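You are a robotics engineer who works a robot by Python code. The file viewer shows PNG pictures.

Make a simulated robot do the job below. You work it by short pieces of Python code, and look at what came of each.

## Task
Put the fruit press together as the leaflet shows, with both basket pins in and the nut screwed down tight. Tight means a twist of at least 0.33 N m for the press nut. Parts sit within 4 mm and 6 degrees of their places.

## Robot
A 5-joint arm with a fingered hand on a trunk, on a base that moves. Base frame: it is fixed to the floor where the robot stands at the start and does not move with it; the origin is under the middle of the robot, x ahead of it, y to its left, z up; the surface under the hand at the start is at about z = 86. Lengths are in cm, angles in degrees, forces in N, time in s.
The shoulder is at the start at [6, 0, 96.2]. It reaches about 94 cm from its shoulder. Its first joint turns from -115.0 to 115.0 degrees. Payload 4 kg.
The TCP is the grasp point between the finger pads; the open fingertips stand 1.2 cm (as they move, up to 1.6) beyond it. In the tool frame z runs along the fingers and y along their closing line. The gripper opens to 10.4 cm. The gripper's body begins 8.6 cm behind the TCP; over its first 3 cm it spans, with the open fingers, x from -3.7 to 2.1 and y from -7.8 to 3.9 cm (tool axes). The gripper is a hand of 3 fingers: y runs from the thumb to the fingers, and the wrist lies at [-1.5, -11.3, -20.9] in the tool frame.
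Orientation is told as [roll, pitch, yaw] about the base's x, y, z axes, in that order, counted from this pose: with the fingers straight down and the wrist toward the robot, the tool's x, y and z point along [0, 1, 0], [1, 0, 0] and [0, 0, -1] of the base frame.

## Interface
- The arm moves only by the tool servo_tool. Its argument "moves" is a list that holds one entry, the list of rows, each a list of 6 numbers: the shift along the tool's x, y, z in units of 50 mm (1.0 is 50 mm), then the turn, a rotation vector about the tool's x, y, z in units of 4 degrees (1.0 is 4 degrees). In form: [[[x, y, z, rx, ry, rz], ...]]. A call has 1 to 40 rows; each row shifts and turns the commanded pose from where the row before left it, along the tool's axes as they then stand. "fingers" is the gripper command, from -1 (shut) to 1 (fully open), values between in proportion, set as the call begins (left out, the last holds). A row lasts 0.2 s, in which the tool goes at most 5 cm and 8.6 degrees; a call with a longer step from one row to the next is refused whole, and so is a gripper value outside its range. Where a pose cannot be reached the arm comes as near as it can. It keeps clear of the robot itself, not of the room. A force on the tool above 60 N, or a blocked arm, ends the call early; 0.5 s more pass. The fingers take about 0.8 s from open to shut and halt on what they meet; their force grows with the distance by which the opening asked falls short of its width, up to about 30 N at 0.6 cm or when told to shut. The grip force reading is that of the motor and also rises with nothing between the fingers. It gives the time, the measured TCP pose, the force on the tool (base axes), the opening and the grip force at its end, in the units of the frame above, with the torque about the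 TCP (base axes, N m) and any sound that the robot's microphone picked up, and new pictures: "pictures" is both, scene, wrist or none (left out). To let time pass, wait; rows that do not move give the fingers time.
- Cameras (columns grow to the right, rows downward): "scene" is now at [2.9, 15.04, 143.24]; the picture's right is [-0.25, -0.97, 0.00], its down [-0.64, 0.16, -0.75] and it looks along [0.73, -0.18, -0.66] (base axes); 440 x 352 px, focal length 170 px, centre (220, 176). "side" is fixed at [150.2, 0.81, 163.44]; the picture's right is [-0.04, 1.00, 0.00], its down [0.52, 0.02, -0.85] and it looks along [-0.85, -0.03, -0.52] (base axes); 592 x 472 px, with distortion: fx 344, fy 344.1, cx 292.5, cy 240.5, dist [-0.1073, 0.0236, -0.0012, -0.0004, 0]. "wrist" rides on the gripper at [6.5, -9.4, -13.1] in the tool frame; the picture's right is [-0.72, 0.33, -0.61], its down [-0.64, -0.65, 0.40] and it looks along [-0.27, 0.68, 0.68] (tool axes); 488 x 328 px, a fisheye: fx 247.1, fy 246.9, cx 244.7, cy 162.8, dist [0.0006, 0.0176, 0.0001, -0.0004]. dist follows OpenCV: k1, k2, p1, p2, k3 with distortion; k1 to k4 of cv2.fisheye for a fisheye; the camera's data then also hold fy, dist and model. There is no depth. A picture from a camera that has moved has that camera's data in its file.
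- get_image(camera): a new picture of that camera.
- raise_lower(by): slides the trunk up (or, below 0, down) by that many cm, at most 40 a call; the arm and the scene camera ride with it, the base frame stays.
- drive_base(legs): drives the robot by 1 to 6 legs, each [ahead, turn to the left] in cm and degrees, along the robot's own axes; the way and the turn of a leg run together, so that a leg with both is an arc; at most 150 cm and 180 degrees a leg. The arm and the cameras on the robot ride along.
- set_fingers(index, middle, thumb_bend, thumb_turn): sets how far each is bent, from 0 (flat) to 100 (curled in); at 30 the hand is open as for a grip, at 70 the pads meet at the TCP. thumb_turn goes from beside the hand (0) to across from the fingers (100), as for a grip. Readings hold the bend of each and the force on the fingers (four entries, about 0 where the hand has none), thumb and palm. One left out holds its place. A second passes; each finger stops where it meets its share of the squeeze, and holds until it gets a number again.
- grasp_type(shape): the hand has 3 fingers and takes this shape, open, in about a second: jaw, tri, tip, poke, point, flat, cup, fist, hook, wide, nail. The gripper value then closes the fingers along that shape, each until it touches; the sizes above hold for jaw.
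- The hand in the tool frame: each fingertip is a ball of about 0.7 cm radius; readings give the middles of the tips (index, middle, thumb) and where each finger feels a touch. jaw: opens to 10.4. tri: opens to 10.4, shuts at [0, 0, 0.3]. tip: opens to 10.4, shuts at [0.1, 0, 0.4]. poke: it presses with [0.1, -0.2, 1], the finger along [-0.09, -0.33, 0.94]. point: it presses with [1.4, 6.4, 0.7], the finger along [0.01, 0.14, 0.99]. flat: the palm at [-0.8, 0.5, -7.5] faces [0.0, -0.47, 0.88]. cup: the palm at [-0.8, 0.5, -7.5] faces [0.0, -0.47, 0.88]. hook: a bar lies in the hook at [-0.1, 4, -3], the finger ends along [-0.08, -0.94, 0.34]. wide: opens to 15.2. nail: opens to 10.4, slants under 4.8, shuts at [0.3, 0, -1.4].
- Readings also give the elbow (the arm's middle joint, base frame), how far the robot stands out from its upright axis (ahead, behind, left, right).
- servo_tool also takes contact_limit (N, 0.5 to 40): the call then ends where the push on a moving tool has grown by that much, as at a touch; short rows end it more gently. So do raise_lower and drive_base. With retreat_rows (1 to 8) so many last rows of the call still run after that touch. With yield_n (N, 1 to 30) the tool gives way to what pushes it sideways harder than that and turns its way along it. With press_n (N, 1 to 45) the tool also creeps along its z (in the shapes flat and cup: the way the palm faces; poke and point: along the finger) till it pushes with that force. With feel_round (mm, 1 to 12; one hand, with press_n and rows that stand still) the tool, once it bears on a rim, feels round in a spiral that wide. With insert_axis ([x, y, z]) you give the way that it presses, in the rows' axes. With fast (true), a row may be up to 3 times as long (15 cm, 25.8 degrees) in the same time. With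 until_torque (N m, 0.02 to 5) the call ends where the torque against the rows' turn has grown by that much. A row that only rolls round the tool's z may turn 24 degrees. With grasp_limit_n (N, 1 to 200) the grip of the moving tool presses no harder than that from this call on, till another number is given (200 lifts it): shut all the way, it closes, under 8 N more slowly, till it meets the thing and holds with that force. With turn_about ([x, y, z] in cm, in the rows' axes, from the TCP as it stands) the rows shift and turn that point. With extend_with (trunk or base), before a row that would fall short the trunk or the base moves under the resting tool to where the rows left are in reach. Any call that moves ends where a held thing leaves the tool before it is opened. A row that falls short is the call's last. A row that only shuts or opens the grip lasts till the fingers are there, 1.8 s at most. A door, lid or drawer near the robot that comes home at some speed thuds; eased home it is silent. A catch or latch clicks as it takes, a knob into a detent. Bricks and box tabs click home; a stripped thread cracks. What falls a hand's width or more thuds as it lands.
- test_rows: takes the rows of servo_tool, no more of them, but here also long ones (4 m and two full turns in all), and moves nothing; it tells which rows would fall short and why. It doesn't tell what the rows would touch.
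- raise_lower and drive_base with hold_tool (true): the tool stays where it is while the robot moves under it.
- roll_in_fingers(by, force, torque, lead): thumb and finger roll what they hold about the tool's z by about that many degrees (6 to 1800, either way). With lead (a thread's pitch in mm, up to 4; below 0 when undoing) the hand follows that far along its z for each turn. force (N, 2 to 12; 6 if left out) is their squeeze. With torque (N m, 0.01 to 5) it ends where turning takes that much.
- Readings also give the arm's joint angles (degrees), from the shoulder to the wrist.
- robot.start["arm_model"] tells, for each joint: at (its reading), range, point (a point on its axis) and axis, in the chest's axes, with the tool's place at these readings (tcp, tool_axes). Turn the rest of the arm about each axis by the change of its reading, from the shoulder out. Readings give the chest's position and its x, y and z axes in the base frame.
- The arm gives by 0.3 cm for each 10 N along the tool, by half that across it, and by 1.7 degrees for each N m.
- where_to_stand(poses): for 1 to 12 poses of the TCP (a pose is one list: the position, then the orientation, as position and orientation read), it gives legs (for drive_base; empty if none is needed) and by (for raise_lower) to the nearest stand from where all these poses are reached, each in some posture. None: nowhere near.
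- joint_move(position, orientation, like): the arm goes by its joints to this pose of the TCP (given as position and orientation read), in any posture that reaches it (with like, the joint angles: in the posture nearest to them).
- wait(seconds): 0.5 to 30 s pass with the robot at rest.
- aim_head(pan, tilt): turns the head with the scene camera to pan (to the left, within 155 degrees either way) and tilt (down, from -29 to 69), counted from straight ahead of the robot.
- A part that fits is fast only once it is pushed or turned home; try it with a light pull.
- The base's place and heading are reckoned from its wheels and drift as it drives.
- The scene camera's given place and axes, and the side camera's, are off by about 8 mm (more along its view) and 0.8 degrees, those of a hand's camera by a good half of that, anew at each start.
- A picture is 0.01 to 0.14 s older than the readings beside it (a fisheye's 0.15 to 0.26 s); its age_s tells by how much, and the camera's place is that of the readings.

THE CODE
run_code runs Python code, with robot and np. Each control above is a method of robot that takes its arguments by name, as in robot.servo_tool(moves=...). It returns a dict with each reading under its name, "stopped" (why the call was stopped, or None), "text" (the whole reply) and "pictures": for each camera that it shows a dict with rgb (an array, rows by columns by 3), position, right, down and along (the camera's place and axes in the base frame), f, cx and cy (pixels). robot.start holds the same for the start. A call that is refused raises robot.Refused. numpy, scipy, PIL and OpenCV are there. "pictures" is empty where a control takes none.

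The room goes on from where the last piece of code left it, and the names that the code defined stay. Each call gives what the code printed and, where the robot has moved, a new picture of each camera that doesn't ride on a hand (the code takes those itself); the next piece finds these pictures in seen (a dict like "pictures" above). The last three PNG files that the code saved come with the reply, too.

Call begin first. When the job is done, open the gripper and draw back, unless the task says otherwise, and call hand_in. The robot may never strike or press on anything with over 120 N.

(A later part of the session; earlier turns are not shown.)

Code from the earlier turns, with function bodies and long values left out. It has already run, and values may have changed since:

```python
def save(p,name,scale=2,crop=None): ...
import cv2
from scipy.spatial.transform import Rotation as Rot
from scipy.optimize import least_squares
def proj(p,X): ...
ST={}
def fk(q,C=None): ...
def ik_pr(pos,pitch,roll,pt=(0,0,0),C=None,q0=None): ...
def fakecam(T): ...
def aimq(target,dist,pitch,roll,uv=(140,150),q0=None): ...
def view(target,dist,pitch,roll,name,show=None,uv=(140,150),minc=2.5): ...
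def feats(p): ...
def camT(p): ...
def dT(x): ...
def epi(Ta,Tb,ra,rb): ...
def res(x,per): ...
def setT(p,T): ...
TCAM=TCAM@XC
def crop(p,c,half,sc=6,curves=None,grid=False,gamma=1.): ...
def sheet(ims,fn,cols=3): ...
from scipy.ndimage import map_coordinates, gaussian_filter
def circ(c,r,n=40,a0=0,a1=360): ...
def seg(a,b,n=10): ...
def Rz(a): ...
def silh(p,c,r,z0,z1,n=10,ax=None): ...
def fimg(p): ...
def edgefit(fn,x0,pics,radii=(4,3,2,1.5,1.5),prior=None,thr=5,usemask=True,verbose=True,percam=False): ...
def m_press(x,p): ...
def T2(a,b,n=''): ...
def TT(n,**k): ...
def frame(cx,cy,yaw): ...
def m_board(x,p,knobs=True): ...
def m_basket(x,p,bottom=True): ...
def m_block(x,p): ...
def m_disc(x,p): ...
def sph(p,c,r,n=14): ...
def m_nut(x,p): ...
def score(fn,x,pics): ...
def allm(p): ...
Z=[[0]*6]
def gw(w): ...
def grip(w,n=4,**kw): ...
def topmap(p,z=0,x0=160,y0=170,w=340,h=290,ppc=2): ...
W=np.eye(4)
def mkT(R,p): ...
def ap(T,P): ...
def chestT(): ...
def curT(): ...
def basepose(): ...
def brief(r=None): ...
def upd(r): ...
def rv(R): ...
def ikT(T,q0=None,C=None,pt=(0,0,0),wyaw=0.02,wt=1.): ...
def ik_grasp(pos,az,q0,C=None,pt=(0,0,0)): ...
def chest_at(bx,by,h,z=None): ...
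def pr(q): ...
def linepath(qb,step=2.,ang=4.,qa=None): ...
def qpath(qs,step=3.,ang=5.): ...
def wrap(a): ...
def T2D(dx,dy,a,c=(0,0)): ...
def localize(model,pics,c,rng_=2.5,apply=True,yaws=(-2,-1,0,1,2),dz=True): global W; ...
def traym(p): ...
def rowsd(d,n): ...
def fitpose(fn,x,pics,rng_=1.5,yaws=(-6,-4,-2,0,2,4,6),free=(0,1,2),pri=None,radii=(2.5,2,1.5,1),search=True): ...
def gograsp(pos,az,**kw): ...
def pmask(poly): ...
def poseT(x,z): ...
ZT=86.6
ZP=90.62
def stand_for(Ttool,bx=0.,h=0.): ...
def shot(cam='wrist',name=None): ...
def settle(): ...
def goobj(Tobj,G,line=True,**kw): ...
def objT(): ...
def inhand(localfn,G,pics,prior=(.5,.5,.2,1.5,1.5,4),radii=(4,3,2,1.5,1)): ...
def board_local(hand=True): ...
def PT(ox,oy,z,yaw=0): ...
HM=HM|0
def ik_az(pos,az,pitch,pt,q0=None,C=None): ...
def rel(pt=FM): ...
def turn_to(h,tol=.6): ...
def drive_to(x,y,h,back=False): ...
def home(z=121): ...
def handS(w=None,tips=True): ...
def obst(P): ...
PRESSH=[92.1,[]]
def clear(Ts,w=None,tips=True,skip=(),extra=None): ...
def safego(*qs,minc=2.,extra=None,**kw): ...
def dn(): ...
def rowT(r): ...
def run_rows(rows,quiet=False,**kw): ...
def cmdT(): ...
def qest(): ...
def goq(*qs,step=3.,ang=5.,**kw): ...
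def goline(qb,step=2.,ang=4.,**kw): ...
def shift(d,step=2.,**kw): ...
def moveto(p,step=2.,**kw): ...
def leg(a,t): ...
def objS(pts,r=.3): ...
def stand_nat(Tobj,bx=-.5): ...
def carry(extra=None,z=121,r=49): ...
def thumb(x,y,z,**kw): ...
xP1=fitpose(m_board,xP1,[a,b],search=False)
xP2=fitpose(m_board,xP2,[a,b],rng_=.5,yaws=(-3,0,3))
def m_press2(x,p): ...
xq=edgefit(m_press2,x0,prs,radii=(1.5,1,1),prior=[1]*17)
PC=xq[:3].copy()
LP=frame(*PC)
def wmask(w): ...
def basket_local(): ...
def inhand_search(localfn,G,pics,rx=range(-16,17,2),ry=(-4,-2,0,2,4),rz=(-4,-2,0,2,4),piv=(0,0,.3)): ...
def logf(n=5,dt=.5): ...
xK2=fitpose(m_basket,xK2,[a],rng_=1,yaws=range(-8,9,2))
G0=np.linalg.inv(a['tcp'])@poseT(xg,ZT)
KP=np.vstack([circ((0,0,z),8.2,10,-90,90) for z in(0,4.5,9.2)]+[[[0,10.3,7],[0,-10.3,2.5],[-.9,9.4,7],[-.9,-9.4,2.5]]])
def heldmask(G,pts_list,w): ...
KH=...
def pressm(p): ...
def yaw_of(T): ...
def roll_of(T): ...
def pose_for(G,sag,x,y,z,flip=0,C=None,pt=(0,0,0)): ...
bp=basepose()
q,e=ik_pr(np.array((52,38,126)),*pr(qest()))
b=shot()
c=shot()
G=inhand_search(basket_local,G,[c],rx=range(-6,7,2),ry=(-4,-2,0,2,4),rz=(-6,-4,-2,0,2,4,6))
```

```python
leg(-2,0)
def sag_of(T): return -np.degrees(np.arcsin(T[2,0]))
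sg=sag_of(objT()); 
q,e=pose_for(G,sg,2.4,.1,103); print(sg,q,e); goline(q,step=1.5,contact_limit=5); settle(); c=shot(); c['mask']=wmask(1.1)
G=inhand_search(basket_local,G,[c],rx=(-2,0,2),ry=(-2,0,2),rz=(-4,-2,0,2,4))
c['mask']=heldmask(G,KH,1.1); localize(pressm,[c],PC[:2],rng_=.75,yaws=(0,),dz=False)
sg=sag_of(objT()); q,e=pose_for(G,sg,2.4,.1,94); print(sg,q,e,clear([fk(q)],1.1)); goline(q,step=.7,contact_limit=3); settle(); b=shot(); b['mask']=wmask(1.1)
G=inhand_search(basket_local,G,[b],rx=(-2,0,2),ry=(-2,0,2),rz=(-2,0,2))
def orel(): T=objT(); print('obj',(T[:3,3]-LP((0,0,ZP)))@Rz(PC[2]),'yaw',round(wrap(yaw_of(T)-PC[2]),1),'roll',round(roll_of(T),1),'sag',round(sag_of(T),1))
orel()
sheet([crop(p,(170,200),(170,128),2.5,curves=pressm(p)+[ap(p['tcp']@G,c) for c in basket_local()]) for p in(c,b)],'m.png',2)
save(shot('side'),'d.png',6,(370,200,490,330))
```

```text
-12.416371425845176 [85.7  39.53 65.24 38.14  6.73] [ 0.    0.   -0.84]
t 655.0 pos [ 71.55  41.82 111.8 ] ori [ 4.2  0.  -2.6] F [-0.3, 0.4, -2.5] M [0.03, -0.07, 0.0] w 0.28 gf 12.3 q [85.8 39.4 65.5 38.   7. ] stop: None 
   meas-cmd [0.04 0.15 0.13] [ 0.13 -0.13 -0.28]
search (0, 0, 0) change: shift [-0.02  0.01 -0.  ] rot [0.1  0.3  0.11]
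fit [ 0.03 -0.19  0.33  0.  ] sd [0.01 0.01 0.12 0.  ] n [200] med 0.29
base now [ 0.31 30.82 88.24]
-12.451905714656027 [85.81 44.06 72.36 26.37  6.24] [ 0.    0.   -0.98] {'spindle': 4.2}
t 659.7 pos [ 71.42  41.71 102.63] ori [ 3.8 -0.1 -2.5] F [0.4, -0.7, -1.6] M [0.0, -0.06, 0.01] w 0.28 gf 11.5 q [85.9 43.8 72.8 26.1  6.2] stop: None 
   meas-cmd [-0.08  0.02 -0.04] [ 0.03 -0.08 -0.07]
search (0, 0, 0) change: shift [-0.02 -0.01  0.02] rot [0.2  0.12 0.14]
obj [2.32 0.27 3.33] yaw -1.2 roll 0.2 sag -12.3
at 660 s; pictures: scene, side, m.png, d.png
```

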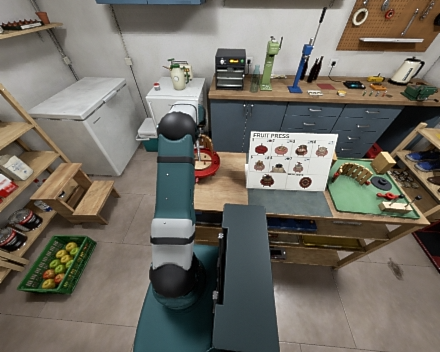

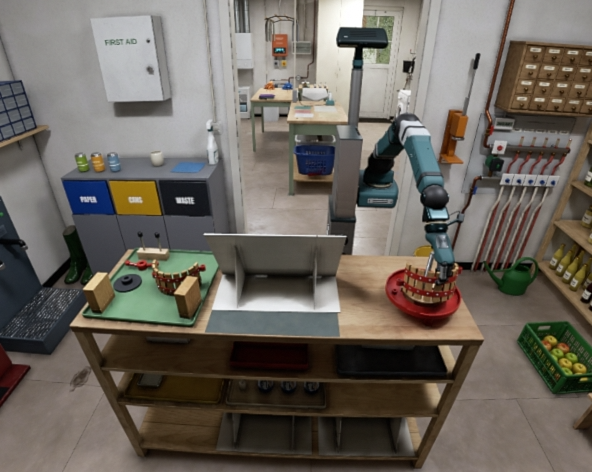

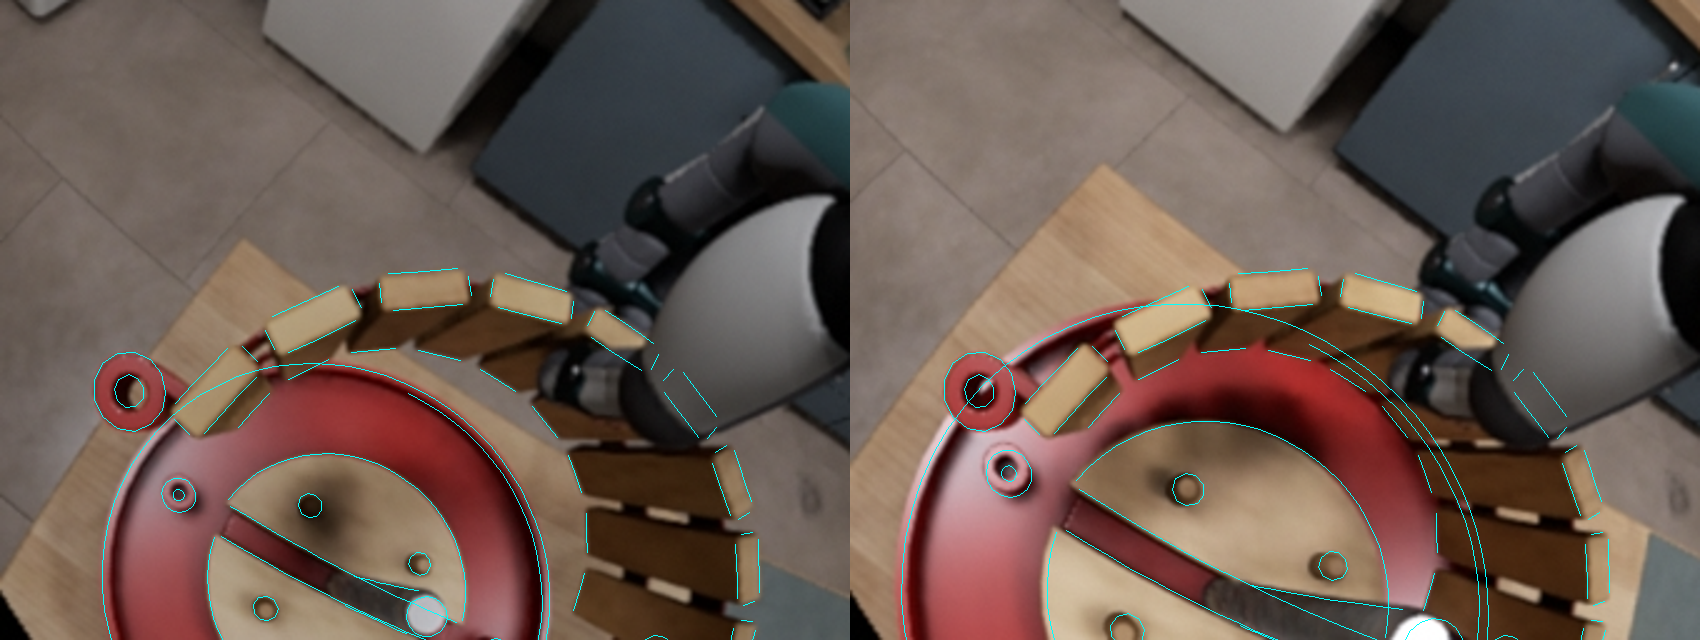

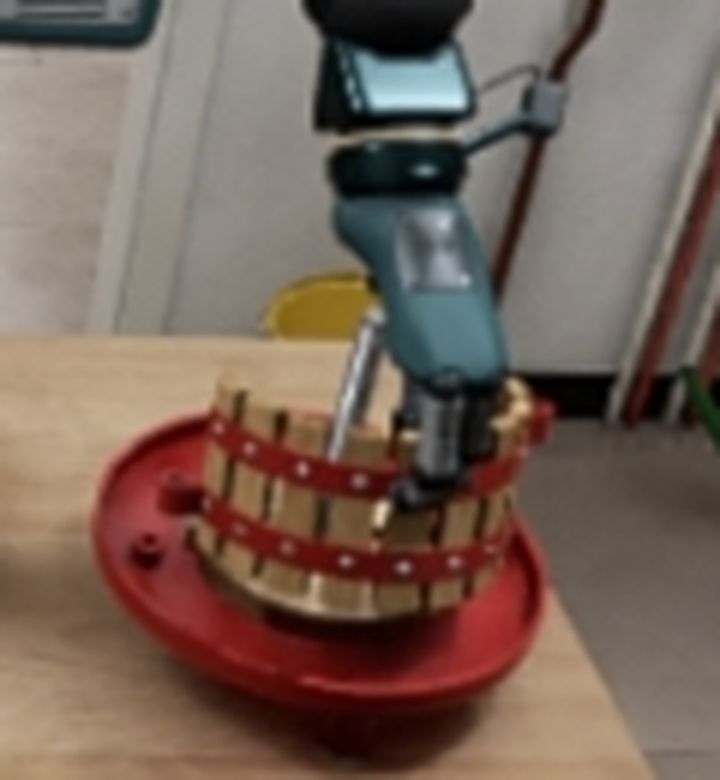

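```python
gp=ap(np.linalg.inv(G),(0,0,.35)); print(gp)
shift((0,-.15,-3.3),step=.25,contact_limit=3); orel()
sg=sag_of(objT()); Ry=lambda a:Rot.from_euler('y',a,degrees=True).as_matrix()
pv=np.array([.3,0,0]); rows=[]; prev=Ry(sg)@(gp-pv)
for a_ in np.linspace(sg,0,11)[1:]:
    cur=Ry(a_)@(gp-pv); rows+=rowsd(Rz(PC[2])@(cur-prev)+[-.03,0,0],1); prev=cur
run_rows(rows,contact_limit=6); logf(1)
b=shot(); b['mask']=wmask(1.1)
G=inhand_search(basket_local,G,[b],rx=range(0,15,2),ry=(-2,0,2),rz=(-4,-2,0,2,4)); orel()
sheet([crop(p,(170,200),(170,128),3.5,curves=pressm(p)+[ap(p['tcp']@G,c) for c in basket_local()]) for p in(b,)],'m.png',2)
```

```text
[7.86 0.02 6.81]
t 663.3 pos [71.58 41.5  99.47] ori [ 3.7 -0.1 -2.6] F [-0.2, 1.2, -2.7] M [0.01, -0.08, 0.01] w 0.28 gf 12.4 q [86.  46.3 74.  22.5  6.1] stop: None 
   meas-cmd [ 0.09 -0.04  0.1 ] [-0.07 -0.08 -0.05]
obj [2.46 0.04 0.17] yaw -1.3 roll 0.1 sag -12.3
t 665.7 pos [72.8  41.54 98.03] ori [ 3.7  0.  -2.6] F [0.2, 0.0, -1.3] M [-0.01, 0.04, 0.0] w 0.28 gf 12.0 q [86.1 49.7 70.1 23.   6.1] stop: None 
   meas-cmd [-0.02 -0.03  0.12] [-0.06  0.02 -0.05]
666.2 0.28 11.5 [5.3, 4.3] 9.6 [[0.84, 0.46, 0.4], [-0.92, 0.67, 0.33], [0.02, -1.22, 0.33]] [70.0, 70.0, 66.0, 100.0] [-0.3, -0.7, -1.7] [-0.01, 0.0, -0.02]
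search (12, 0, 0) change: shift [0.01 0.05 0.05] rot [11.31 -0.37  0.4 ]
obj [2.19 0.08 0.09] yaw -1.0 roll 0.2 sag -0.9
at 666 s; pictures: scene, side, m.png
```

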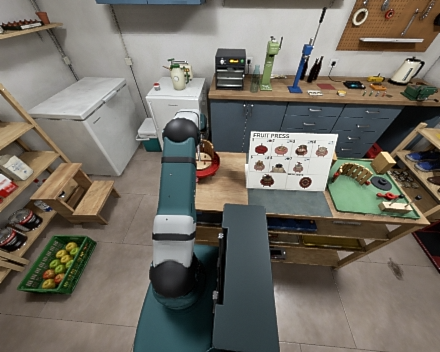

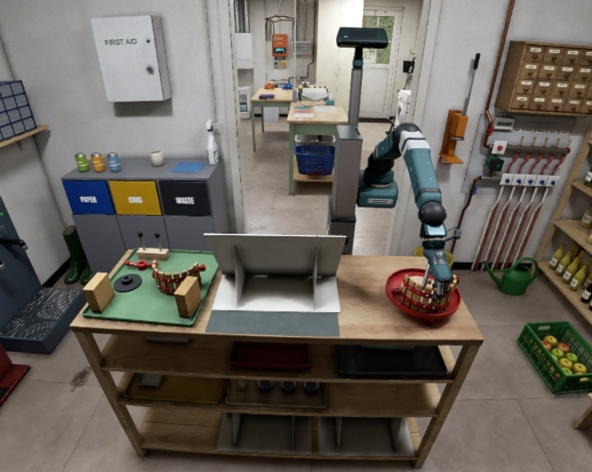

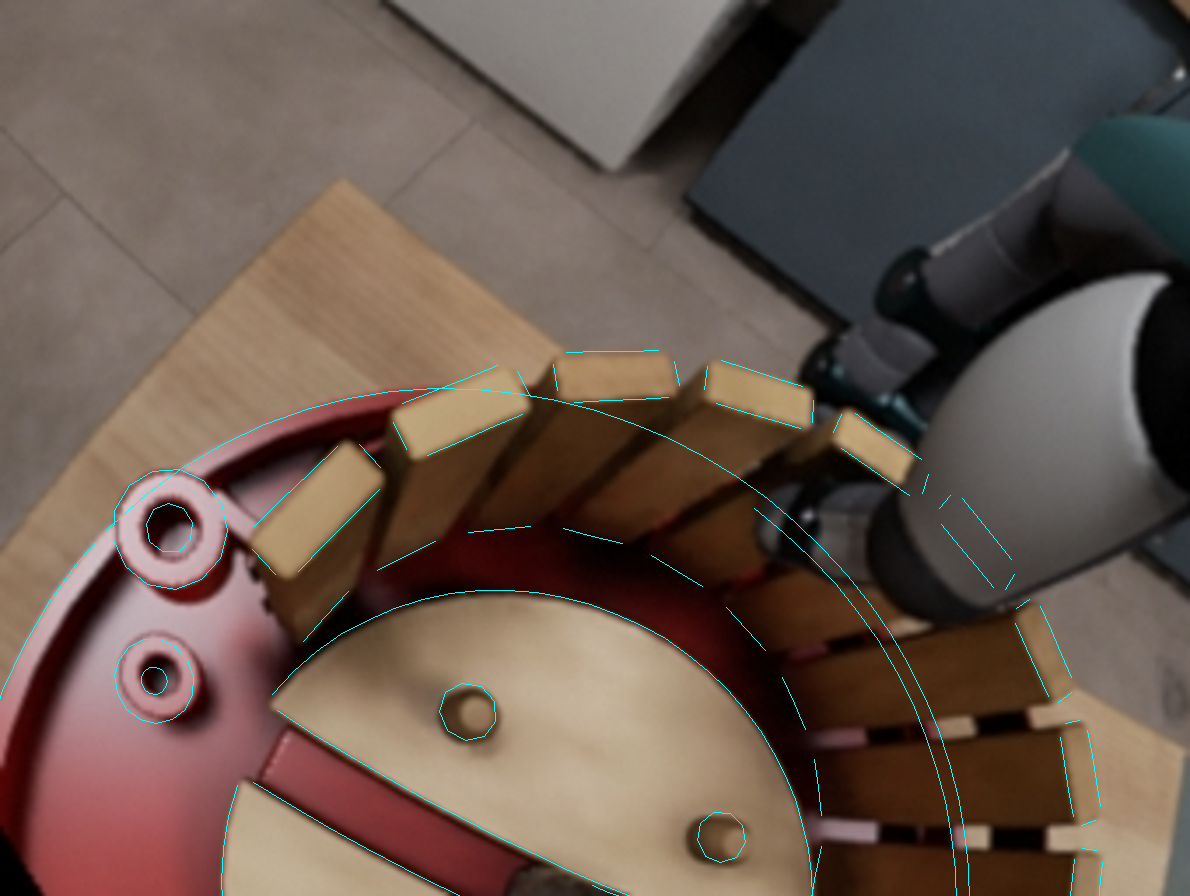

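```python
def look_held(rx=(-2,0,2),ry=(-2,0,2),rz=(-4,-2,0,2,4),loc=True,show='m.png'):
    global G
    settle(); b=shot(); b['mask']=wmask(1.1)
    G=inhand_search(basket_local,G,[b],rx=rx,ry=ry,rz=rz)
    if loc: b['mask']=heldmask(G,KH,1.1); localize(lambda p:m_press2(xq,p)[:6]+m_board(xP1,p,False)+m_board(xP2,p,False),[b],PC[:2],rng_=0,yaws=(0,),dz=False)
    T=b['tcp']@G; print('obj',(T[:3,3]-LP((0,0,ZP)))@Rz(PC[2]),'yaw',round(wrap(yaw_of(T)-PC[2]),1),'roll',round(roll_of(T),1),'sag',round(sag_of(T),1))
    sheet([crop(b,(170,200),(170,128),3.5,curves=pressm(b)+[ap(T,c) for c in basket_local()])],show); return b
xq[9]=.41
shift((-1.6,.0,-.12),step=.2,contact_limit=4); b=look_held()
```

```text
t 668.5 pos [71.   41.52 97.89] ori [ 3.7 -0.1 -2.6] F [0.2, 0.1, -0.4] M [0.01, -0.03, 0.0] w 0.25 gf 12.1 q [86.1 46.9 75.6 20.3  6.1] stop: None 
   meas-cmd [-0.22 -0.05  0.1 ] [-0.07 -0.08 -0.09]
search (2, 0, 0) change: shift [-0.03  0.05  0.08] rot [ 0.76 -1.21  0.59]
fit [-0.05  0.06 -1.21  0.  ] sd [0.02 0.01 0.17 0.  ] n [45] med 0.3
base now [ 0.61 29.45 89.44]
obj [ 0.52 -0.1  -0.02] yaw -0.3 roll -1.0 sag -0.3
at 669 s; pictures: scene, side, m.png
```

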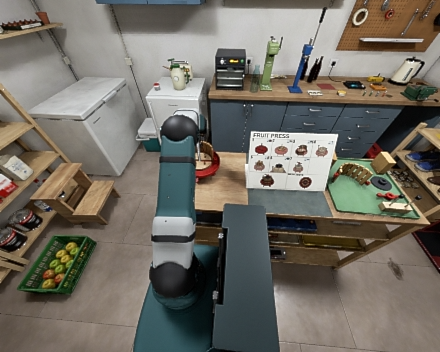

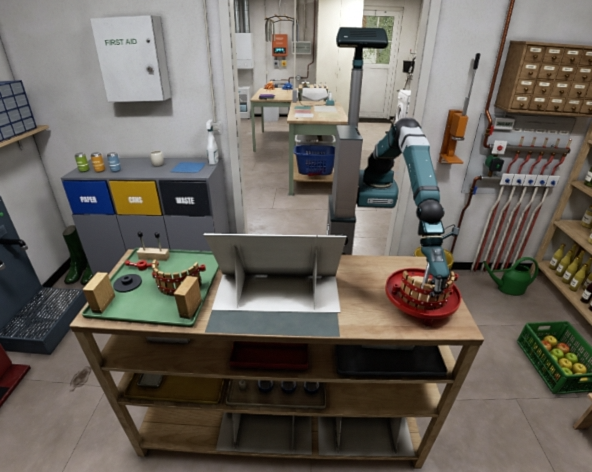

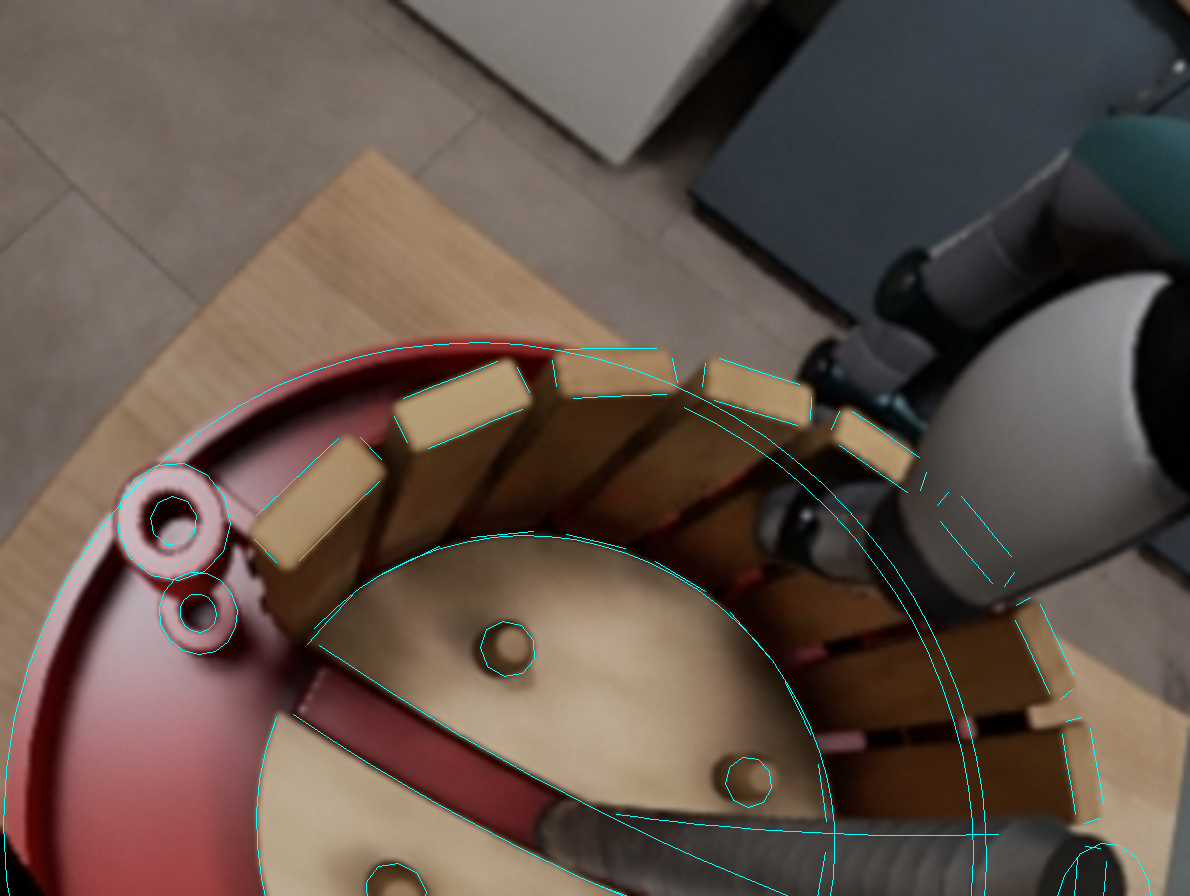

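```python
shift((-.52,.08,0),step=.1,contact_limit=3)
grip(3.6,6); brief(); print(ST['finger forces'])
shift((.5,0,5),step=.7,contact_limit=3); assert not ST['stopped']
shift((0,0,11),quiet=True); upd(robot.grasp_type(shape='jaw'))
PRESSH[1]=[(8.3,99.9),(10.3,98.3)]
a=view((62.9,41.4,94),33,168,0,'c1',minc=2); b=view((62.9,41.4,94),36,160,-100,'c2',minc=2); c=view((62.9,41.4,94),37,160,90,'c3',minc=2)
def pressm(p): return m_press2(xq,p)[:1]+[circ((*PC[:2],xq[3]),xq[4],72)]+m_press2(xq,p)[6:]+m_board(xP2,p)+m_press2(xq,p)[2:4]
localize(pressm,[a,b,c],PC[:2],rng_=.5,yaws=(-1,0,1))
xF=xK2.copy(); xF[:3]=PC; xF[[3,9,10,13]]+=ZP-ZT; xF[12]=.42
mb=lambda x,p:m_basket(x,p,False)
xF=fitpose(mb,xF,[a,b,c],rng_=.5,yaws=(-2,0,2)); print('rel',(xF[:3]-PC)@Rz(PC[2]))
sheet([crop(p,(62.9,41.4,94),100,3.5,curves=pressm(p)+mb(xF,p)) for p in(a,b,c)],'m.png',2)
```

```text
t 670.5 pos [70.73 41.7  97.96] ori [ 3.7 -0.1 -1.3] F [0.7, 0.6, -1.0] M [0.02, -0.04, -0.01] w 0.26 gf 11.7 q [85.9 46.  77.2 19.5  6.2] stop: None 
   meas-cmd [-0.02 -0.07  0.17] [-0.07 -0.08 -0.08]
t 672.7 pos [70.56 41.69 97.9 ] ori [ 3.7 -0.1 -1.3] F [0.5, -0.4, 0.1] M [0.0, 0.0, 0.0] w 3.63 gf 0.0 q [85.9 45.9 77.4 19.5  6.2] stop: None 
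[0.0, 0.0, 0.0, 0.0, 0.1, 0.0]
t 675.1 pos [ 71.08  41.63 103.04] ori [ 3.7 -0.1 -1.4] F [-0.4, -0.2, -1.4] M [-0.01, 0.01, 0.03] w 3.63 gf 0.1 q [86.  43.  73.8 26.   6.1] stop: None 
   meas-cmd [-0.17 -0.15  0.25] [-0.07 -0.08 -0.16]
Traceback (most recent call last):
  File "code72", line 7, in <module>
    a=view((62.9,41.4,94),33,168,0,'c1',minc=2); b=view((62.9,41.4,94),36,160,-100,'c2',minc=2); c=view((62.9,41.4,94),37,160,90,'c3',minc=2)
                                                   ~~~~^^^^^^^^^^^^^^^^^^^^^^^^^^^^^^^^^^^^^^^^
  File "code10", line 26, in view
    safego(q,minc=minc,quiet=True); upd(robot.wait(seconds=0.5)); p=shot('wrist',name)
    ~~~~~~^^^^^^^^^^^^^^^^^^^^^^^^
  File "code42", line 32, in safego
    c=clear(qpath(qs),extra=extra); assert min(list(c.values())+[9])>=minc,('clearance',c); return goq(*qs,**kw)
                                           ^^^^^^^^^^^^^^^^^^^^^^^^^^^^^^^
AssertionError: ('clearance', {'spindle': 1.9})
at 680 s; pictures: scene, side
```

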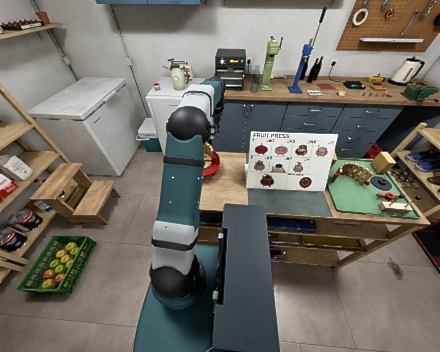

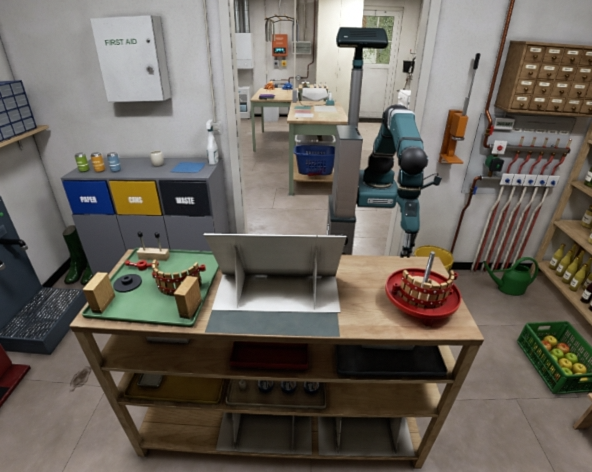

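```python
def raised(q,dz):
    T=fk(q); q2,e=ik_pr(T[:3,3]+[0,0,dz],*pr(q),q0=q); return q2
def smartgo(q,minc=2.,extra=None,**kw):
    c0=min(list(clear([cmdT()],extra=extra).values())+[9]); m=min(minc,c0-.15)
    for dz in(0,4,8,12):
        qs=[q] if dz==0 else [raised(qest(),dz),raised(q,dz),q]
        c=clear(qpath(qs),extra=extra)
        if min(list(c.values())+[9])>=m: return goq(*qs,**kw)
    raise AssertionError(('clearance',c))
def view(target,dist,pitch,roll,name=None,uv=(140,150),minc=2.):
    q,e=aimq(target,dist,pitch,roll,uv,q0=qest()); assert e<0.5,(q,e)
    smartgo(q,minc=minc,quiet=True); settle(); p=shot('wrist',name); p['mask']=wmask(ST['grip_width']); return p
def camat(pos,pitch,roll,name=None,minc=2.):
    q,e=ik_pr(np.array(pos,float),pitch,roll,TCAM[:3,3],q0=qest()); assert e<.3,(q,e)
    smartgo(q,minc=minc,quiet=True); settle(); p=shot('wrist',name); p['mask']=wmask(ST['grip_width']); return p
b=camat(LP((0,9.35,124)),158,0,'c2'); c=camat(LP((0,-9.35,122)),165,0,'c3')
def pressm(p): return m_press2(xq,p)[:1]+[circ((*PC[:2],xq[3]),xq[4],72)]+m_press2(xq,p)[6:]+m_board(xP2,p)+m_press2(xq,p)[2:4]
localize(pressm,[a,b,c],PC[:2],rng_=.5,yaws=(-1,0,1))
xF=xK2.copy(); xF[:3]=PC; xF[[3,9,10,13]]+=ZP-ZT; xF[12]=.42
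mb=lambda x,p:m_basket(x,p,False)
xF=fitpose(mb,xF,[a,b,c],rng_=.5,yaws=(-2,0,2)); print('rel',(xF[:3]-PC)@Rz(PC[2]))
sheet([crop(p,(62.9,41.4,94),115,3,curves=pressm(p)+mb(xF,p)) for p in(a,b,c)],'m.png',2)
sheet([crop(p,LP((0,s_*9.35,95)),25,10) for p,s_ in((b,1),(c,-1),(a,1))],'m2.png',3)
```

```text
fit [-0.    0.11  0.83  0.03] sd [0.03 0.04 0.1  0.03] n [223, 142, 157] med 0.26
base now [ 0.44 30.24 88.62]
fit [62.71 41.56  0.57] sd [0.01 0.01 0.05] n [147, 98, 65] med 0.27
rel [-0.19  0.15 -0.65]
at 685 s; pictures: scene, side, m.png, m2.png
```

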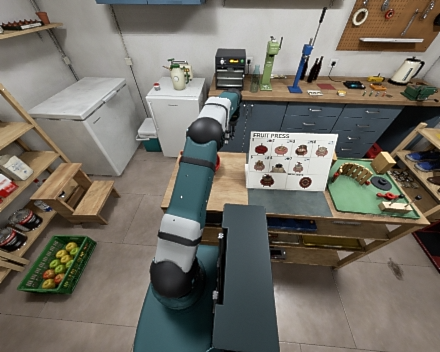

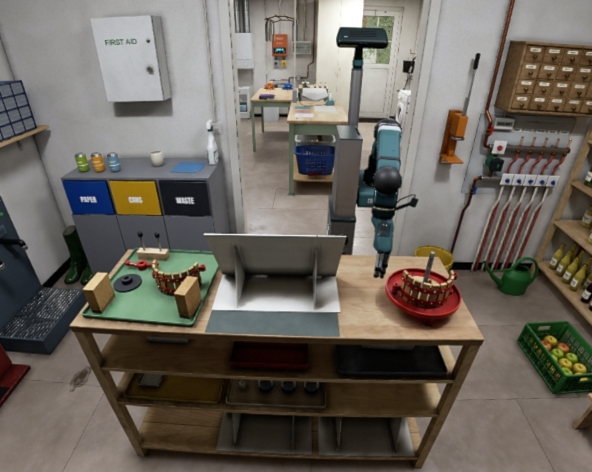

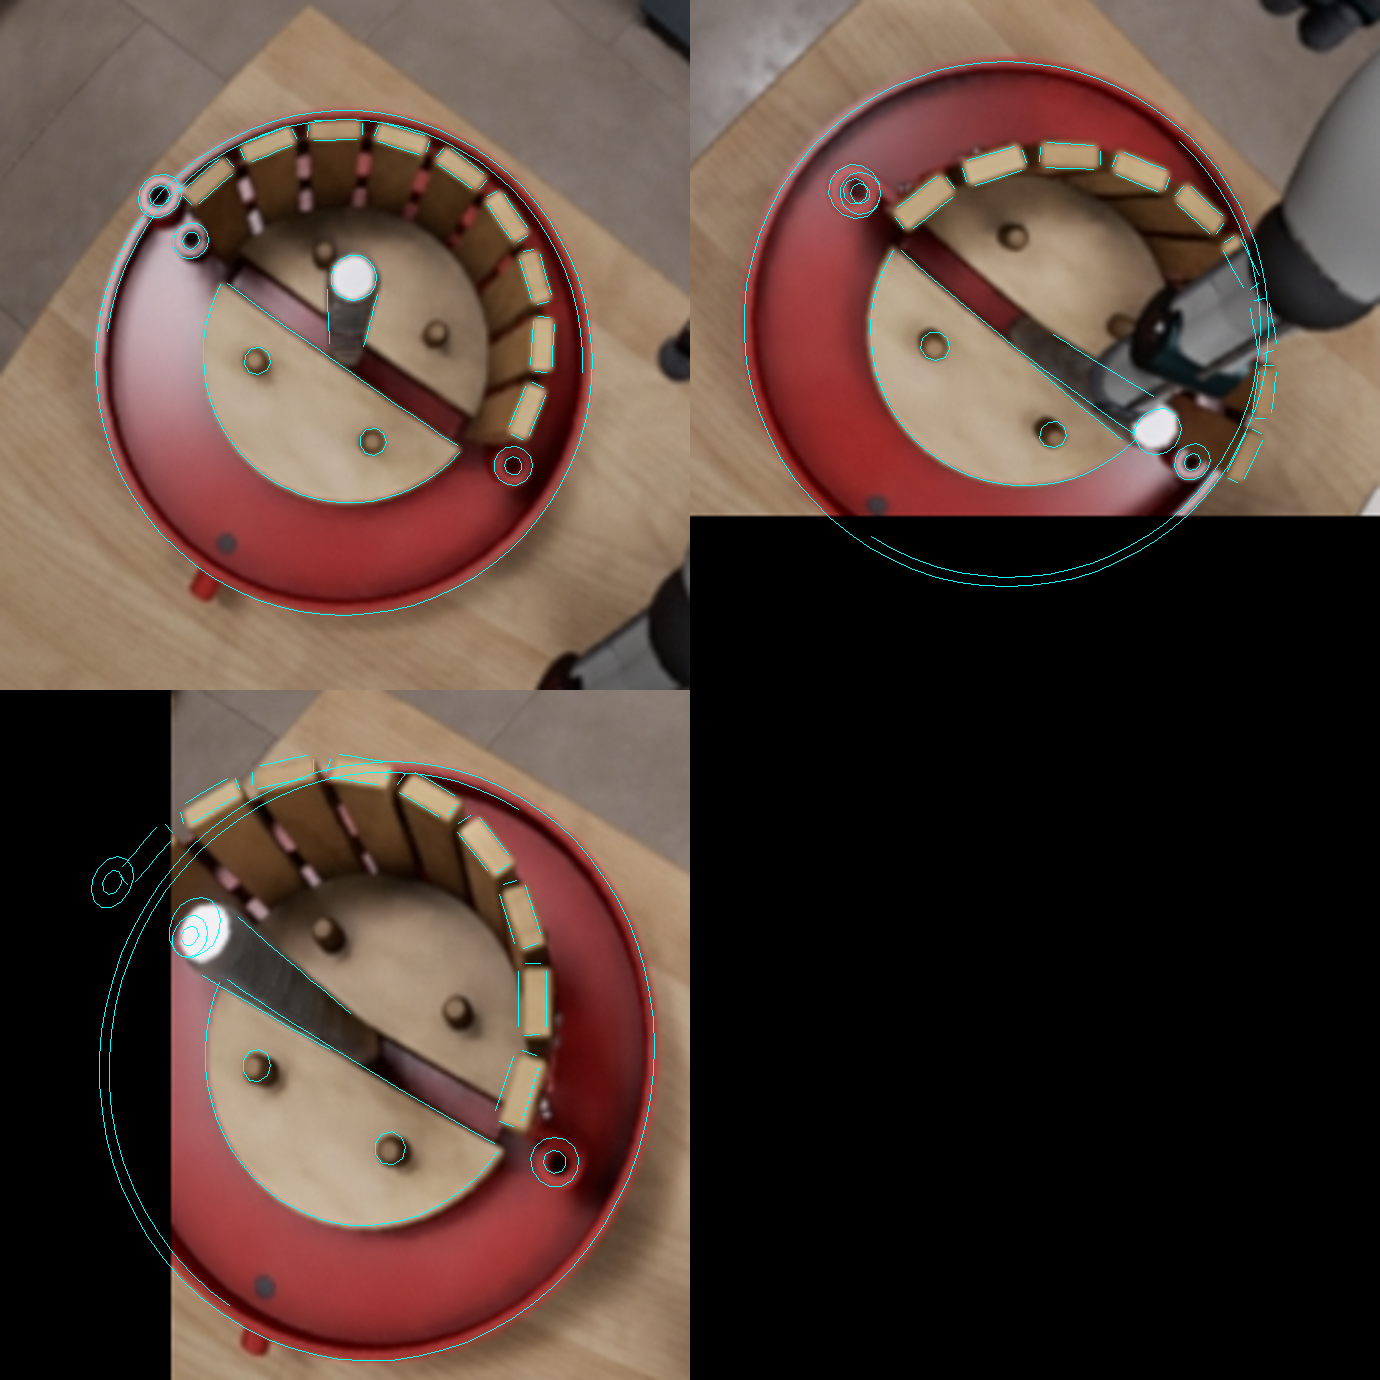

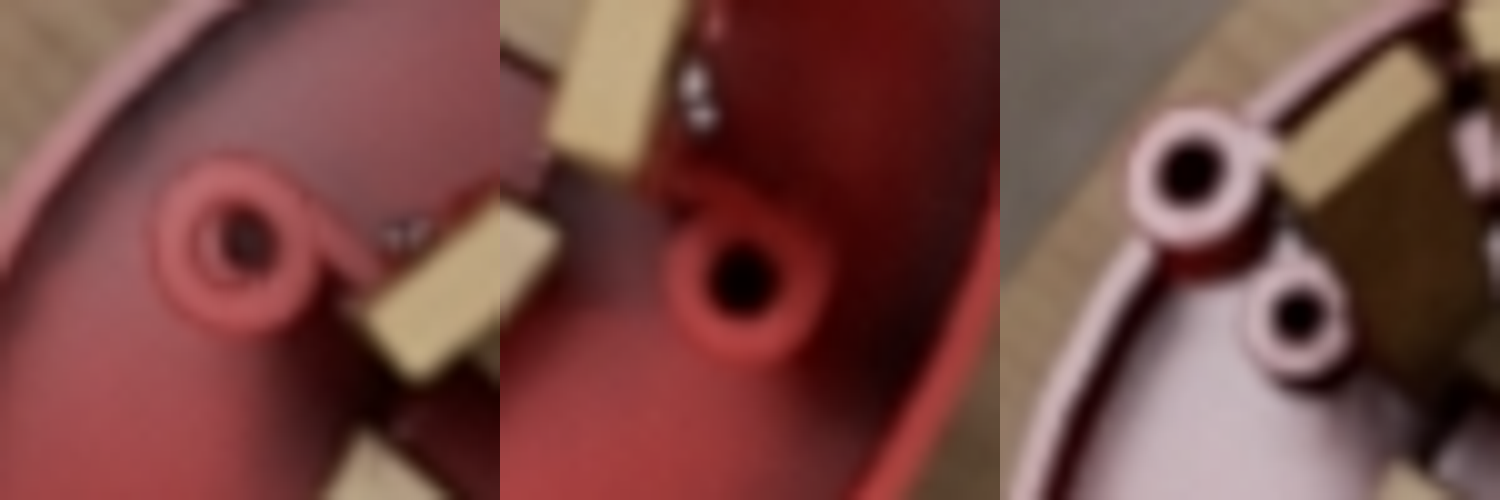

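```python
HALVES={'F':xF}; SOLIDS=[]
def visible(p,X):
    X=np.array(X,float); c=np.array(p['position']); t=np.linspace(0.012,.75,110)[None,:,None]; Q=X[:,None]+t*(c-X)[:,None]
    d=np.linalg.norm(Q-X[:,None],axis=-1); hid=(np.linalg.norm(Q[...,:2]-PC[:2],axis=-1)<.72)&(Q[...,2]<106.6)&(d>1.6)
    for x in HALVES.values():
        L=(Q-[x[0],x[1],0])@Rz(x[2]); r_=np.hypot(L[...,0],L[...,1])
        hid|=(L[...,0]>0.1)&(r_>7.1)&(r_<8.3)&(L[...,2]<x[3]-.1)&(d>.3)
        for s_,z0,z1 in((1,x[9]-1.8,x[9]-.1),(-1,x[10]-1.8,x[10]-.1)):
            hid|=(np.hypot(L[...,0],L[...,1]-s_*9.37)<1.0)&(L[...,2]>z0)&(L[...,2]<z1)&(d>.3)
    for f in SOLIDS: hid|=f(Q)&(d>.3)
    return ~hid.any(1)
def pressfull(p):
    o=m_press2(xq,p); return [circ((*PC[:2],xq[3]),xq[5],60),circ((*PC[:2],xq[3]),xq[4],72)]+o[2:]+[circ(LP((-10.72,0,ZP)),.55,12)]
def joint(pics,parts,rng_=0,sc=2.5,show=None,apply=True,radii=(2,1.5,1,1),half=110):
    """parts: list of (fn,x,free). Fits world pose, per-picture pose and the parts; returns new x's"""
    global W
    for p in pics: p['vis']=(lambda X,p=p:visible(p,X))
    if rng_: localize(lambda p:pressfull(p)+sum([f(x,p) for f,x,_ in parts],[]),pics,PC[:2],rng_=rng_)
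    x0=np.concatenate([np.zeros(4)]+[np.array(x)[list(fr)] for _,x,fr in parts]); n=len(x0)
    def split(v):
        o=[];i=4
        for f,x,fr in parts: y=np.array(x,float); y[list(fr)]=v[i:i+len(fr)]; i+=len(fr); o.append(y)
        return o
    def Tw(v): T=T2D(v[0],v[1],v[2],PC[:2]); T[2,3]=v[3]; return T
    def fn(v,p): T=Tw(v); return [ap(T,c) for c in pressfull(p)+sum([f(y,p) for (f,_,_),y in zip(parts,split(v))],[])]
    global PERSC; PERSC=sc
    v=edgefit(fn,x0,pics,radii=radii,prior=[1,1,.7,.1]+[3]*(n-4),percam='apply',verbose=False); PERSC=1
    Ti=np.linalg.inv(Tw(v)); 
    for p in pics: setT(p,Ti@camT(p)); p['tcp']=camT(p)@np.linalg.inv(TCAM)
    if apply: Ti[2,3]=0; W=Ti@W
    out=split(v); print('world',v[:4],'base',basepose())
    for y in out: print('  rel',(np.r_[y[:2]-PC[:2],0]@Rz(PC[2]))[:2],round(wrap(y[2]-PC[2]),2))
    if show:
        ims=[]
        for p in pics:
            cs=pressfull(p)+sum([f(y,p) for (f,_,_),y in zip(parts,out)],[]); cc=[]
            for c in cs:
                ok=visible(p,c); cc+=[c[i:i+2] for i in range(len(c)-1) if ok[i] and ok[i+1]]
            ims.append(crop(p,(*PC[:2],96),half,330/half,curves=cc))
        sheet(ims,show,2)
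    return out
import inspect
src='''
def edgefit(fn,x0,pics,radii=(4,3,2,1.5,1.5),prior=None,thr=5,usemask=True,verbose=True,percam=False):
    x0=np.array(x0,float); x=x0.copy(); n=len(x)
    if percam: x=np.r_[x,np.zeros(6*len(pics))]
    CT=[camT(p) for p in pics]
    def cam(x,k):
        if not percam: return pics[k]
        q={a:pics[k][a] for a in('f','fy','cx','cy','dist','model') if a in pics[k]}; setT(q,CT[k]@dT(x[n+6*k:n+6*k+6])); return q
    for rad in radii:
        obs=[]
        for k,p in enumerate(pics):
            cs=fn(x[:n],p); c_=cam(x,k); U=[proj(c_,c) for c in cs]
            Tn=np.vstack([np.gradient(u,axis=0) for u in U]); U=np.vstack(U)
            Nn=np.c_[-Tn[:,1],Tn[:,0]]; Nn/=np.linalg.norm(Nn,axis=1)[:,None]+1e-9
            t=np.arange(-rad-.75,rad+.76,.25); S_=U[:,None]+t[None,:,None]*Nn[:,None]
            im=fimg(p); V=np.stack([map_coordinates(im[...,c],[S_[...,1],S_[...,0]],order=3,mode='nearest') for c in range(3)],-1)
            G=np.linalg.norm(V[:,4:]-V[:,:-4],axis=-1); tt=t[2:-2]
            pk=(G[:,1:-1]>=G[:,:-2])&(G[:,1:-1]>G[:,2:]); sc_=np.where(pk,G[:,1:-1]*np.exp(-.5*(tt[1:-1]/rad)**2),0)
            b=sc_.argmax(1)+1; ii=np.arange(len(U)); g0,g1,g2=G[ii,b-1],G[ii,b],G[ii,b+1]
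            off=tt[b]+.25*.5*(g0-g2)/np.minimum(g0-2*g1+g2,-1e-6)
            h,w=im.shape[:2]; ok=(sc_.max(1)>thr)&(U[:,0]>3)&(U[:,0]<w-4)&(U[:,1]>3)&(U[:,1]<h-4)
            if usemask and p.get('model')=='fisheye':
                mk=p.get('mask',HM); ok&=mk[np.clip(U[:,1],0,h-1).astype(int),np.clip(U[:,0],0,w-1).astype(int)]>0
            if 'vis' in p: ok&=p['vis'](np.vstack(cs))
            obs.append((ok,(U+off[:,None]*Nn)[ok],Nn[ok],np.minimum(1,g1[ok]/25)))
        def rr(x):
            r=np.concatenate([np.sum((proj(cam(x,k),np.vstack(fn(x[:n],p))[ok])-E)*N,1)*w if ok.any() else np.zeros(0) for k,(p,(ok,E,N,w)) in enumerate(zip(pics,obs))])/0.5
            r=np.sign(r)*np.sqrt(np.log1p(r**2))
            if prior is not None: r=np.r_[r,(x[:n]-x0)/np.array(prior)]
            if percam: r=np.r_[r,(x[n:].reshape(-1,6)/np.array([.05]*3+[.08]*3)/PERSC).ravel()]
            return r
        o=least_squares(rr,x,max_nfev=12); x=o.x
    if verbose:
        sd=np.sqrt(np.diag(np.linalg.pinv(o.jac.T@o.jac)))[:n]
        print('fit',x[:n],'sd',sd,'n',[int(a[0].sum()) for a in obs],'med',round(float(np.median(abs(o.fun)))*.5,2))
    if percam=='apply':
        new=[camT(cam(x,k)) for k in range(len(pics))]
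        for p,T in zip(pics,new): setT(p,T)
        print('percam',x[n:].reshape(-1,6).round(2).tolist(),'med',round(float(np.median(abs(o.fun)))*.5,2))
    return x[:n]
'''
PERSC=1; exec(src)
xF,xP1,xP2=joint([a,b,c],[(mb,xF,(0,1,2)),(m_board,xP1,(0,1,2)),(m_board,xP2,(0,1,2))],show='m.png'); HALVES['F']=xF
```

```text
percam [[0.07, -0.03, -0.03, -0.12, 0.06, -0.06], [-0.1, 0.09, 0.1, -0.12, 0.28, -0.14], [-0.01, -0.04, -0.04, 0.02, -0.16, 0.07]] med 0.2
world [ 0.02 -0.04  0.11  0.04] base [ 0.4  30.39 88.51]
  rel [-0.24  0.08] -0.5
  rel [-0.08  0.09] -0.26
  rel [ 0.12 -0.17] 179.65
at 685 s; pictures: m.png
```

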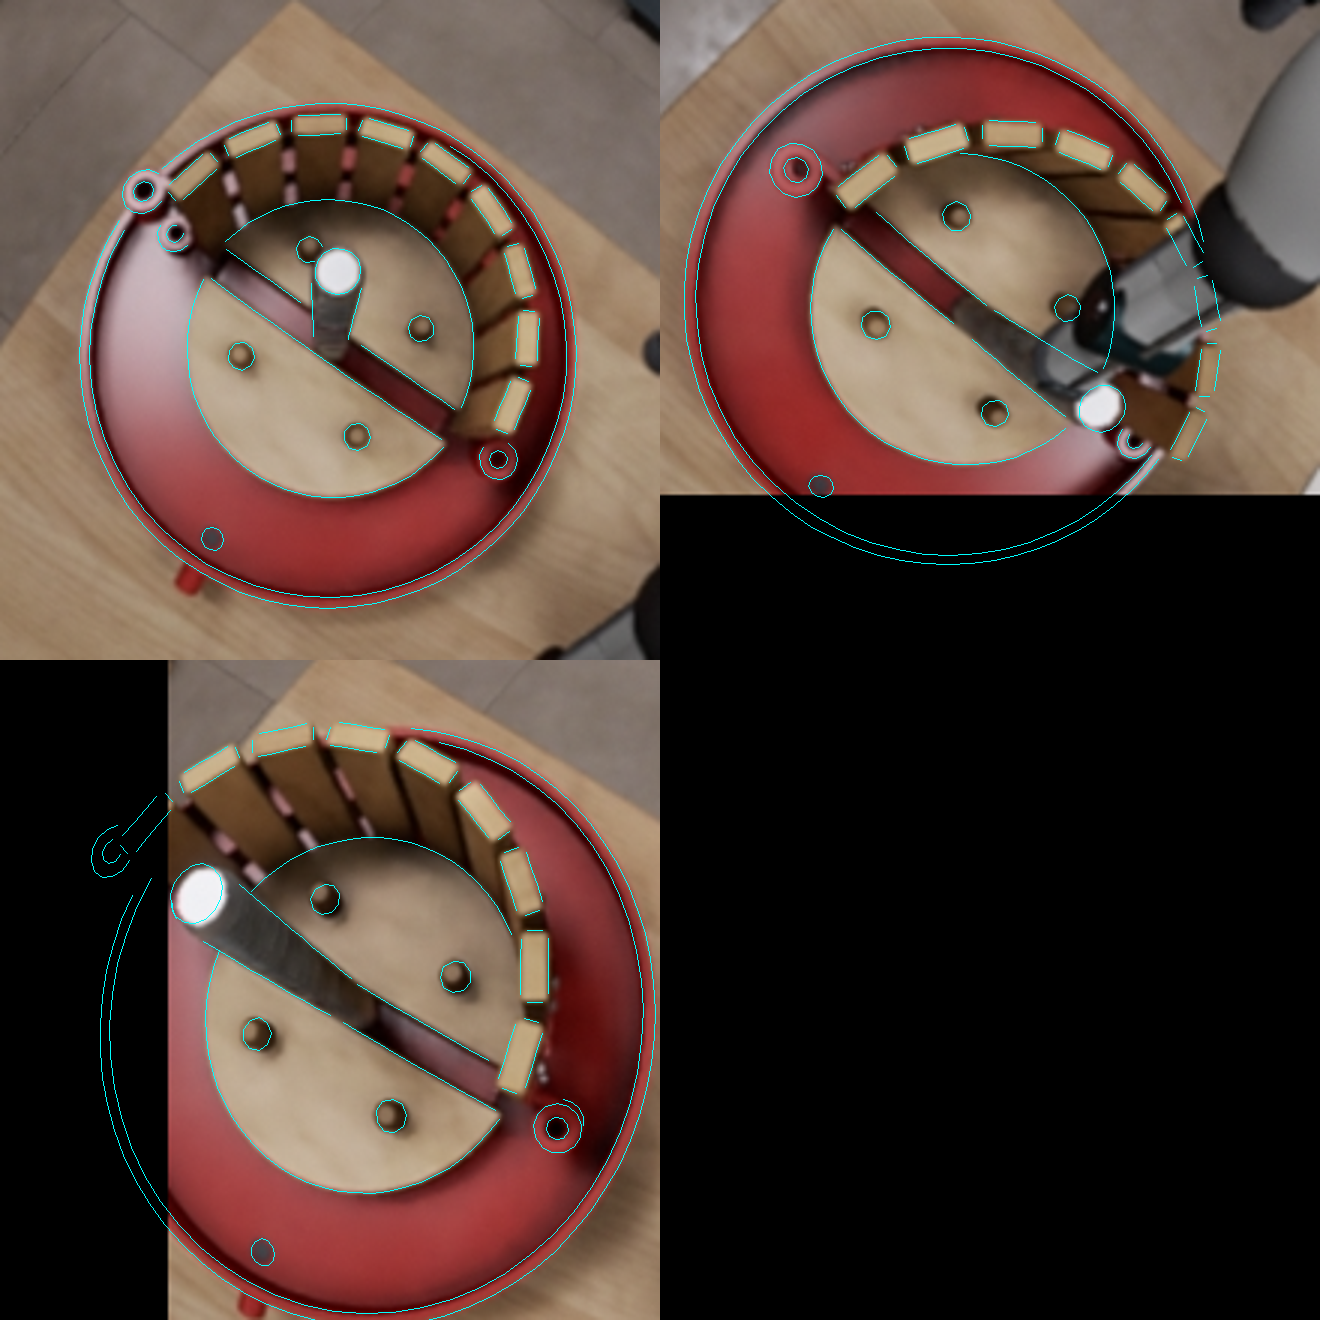

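```python
def regrip(x,y,az=0,z=97.8,force=8,to=None):
    q,e,gam=ik_grasp(LP((x,y,112)),PC[2]+az,qest()); smartgo(q,quiet=True)
    if ST['shape']!='tri': upd(robot.grasp_type(shape='tri'))
    grip(3.4); gograsp(LP((x,y,102)),PC[2]+az,quiet=True); gograsp(LP((x,y,z)),PC[2]+az,step=.6,contact_limit=3,quiet=True); assert not ST['stopped']
    upd(robot.servo_tool(moves=[Z*8],fingers=-1,grasp_limit_n=force)); settle(); print('tcp',rel((0,0,0)),ST['fingertips'])
def held_joint(key,x,others,show='m.png'):
    settle(); b=shot(); b['mask']=wmask(1.1); y=joint([b],[(mb,x,(0,1,2))]+others,show=show,apply=False,half=150,radii=(4,3,2,1.5,1))[0]; HALVES[key]=y; return y
regrip(7.85,.05)
xF=held_joint('F',xF,[(m_board,xP1,()),(m_board,xP2,())])
```

```text
tcp [ 7.7  -0.01 98.04] [[0.98, 0.64, 0.45], [-0.9, 0.68, 0.31], [0.01, -1.31, 0.33]]
percam [[-0.0, 0.0, 0.01, 0.18, -0.04, 0.17]] med 0.22
world [ 0.02  0.03 -0.06  0.01] base [ 0.4  30.39 88.51]
  rel [-0.23  0.04] -0.61
  rel [-0.08  0.09] -0.26
  rel [ 0.12 -0.17] 179.65
at 697 s; pictures: scene, side, m.png
```

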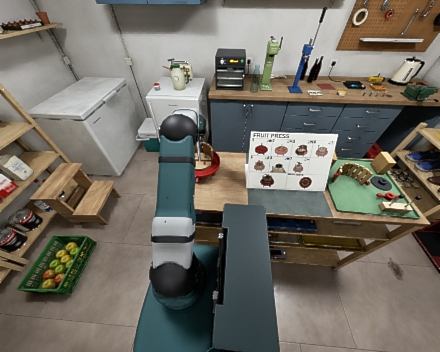

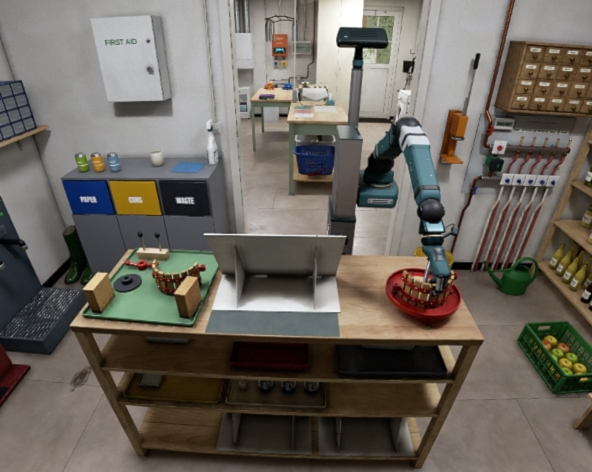

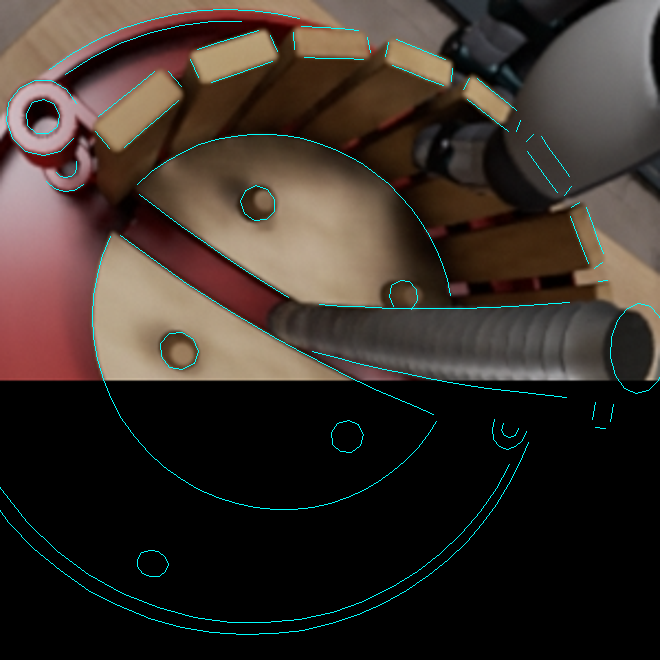

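```python
for it in range(3):
    r_=(np.r_[xF[:2]-PC[:2],0]@Rz(PC[2]))[:2]; ya=wrap(xF[2]-PC[2])
    d=np.array([-r_[0],-r_[1]*.5-np.radians(ya)*7.8*.7,0])
    if abs(r_[0])<.05 and abs(ya)<.3: break
    print('move',d); shift(Rz(PC[2])@d,step=.08,quiet=True); print(rel((0,0,0)))
    xF=held_joint('F',xF,[(m_board,xP1,()),(m_board,xP2,())])
```

```text
move [0.23 0.04 0.  ]
[ 7.79 -0.23 97.91]
percam [[0.03, -0.02, -0.03, 0.04, -0.2, 0.17]] med 0.24
world [ 0.13  0.18  0.04 -0.03] base [ 0.4  30.39 88.61]
  rel [-0.12 -0.13] 0.25
  rel [-0.08  0.09] -0.26
  rel [ 0.12 -0.17] 179.65
move [0.12 0.04 0.  ]
[ 8.03  0.08 97.93]
percam [[-0.01, 0.01, 0.01, 0.19, 0.06, 0.14]] med 0.18
world [0.23 0.01 0.08 0.01] base [ 0.4  30.39 88.51]
  rel [ 0.06 -0.19] 1.42
  rel [-0.08  0.09] -0.26
  rel [ 0.12 -0.17] 179.65
move [-0.06 -0.04  0.  ]
[ 8.05  0.08 97.94]
percam [[-0.01, 0.01, 0.01, 0.17, 0.02, 0.14]] med 0.2
world [0.23 0.01 0.06 0.01] base [ 0.4  30.39 88.61]
  rel [ 0.01 -0.22] 1.53
  rel [-0.08  0.09] -0.26
  rel [ 0.12 -0.17] 179.65
at 701 s; pictures: scene, side, m.png
```

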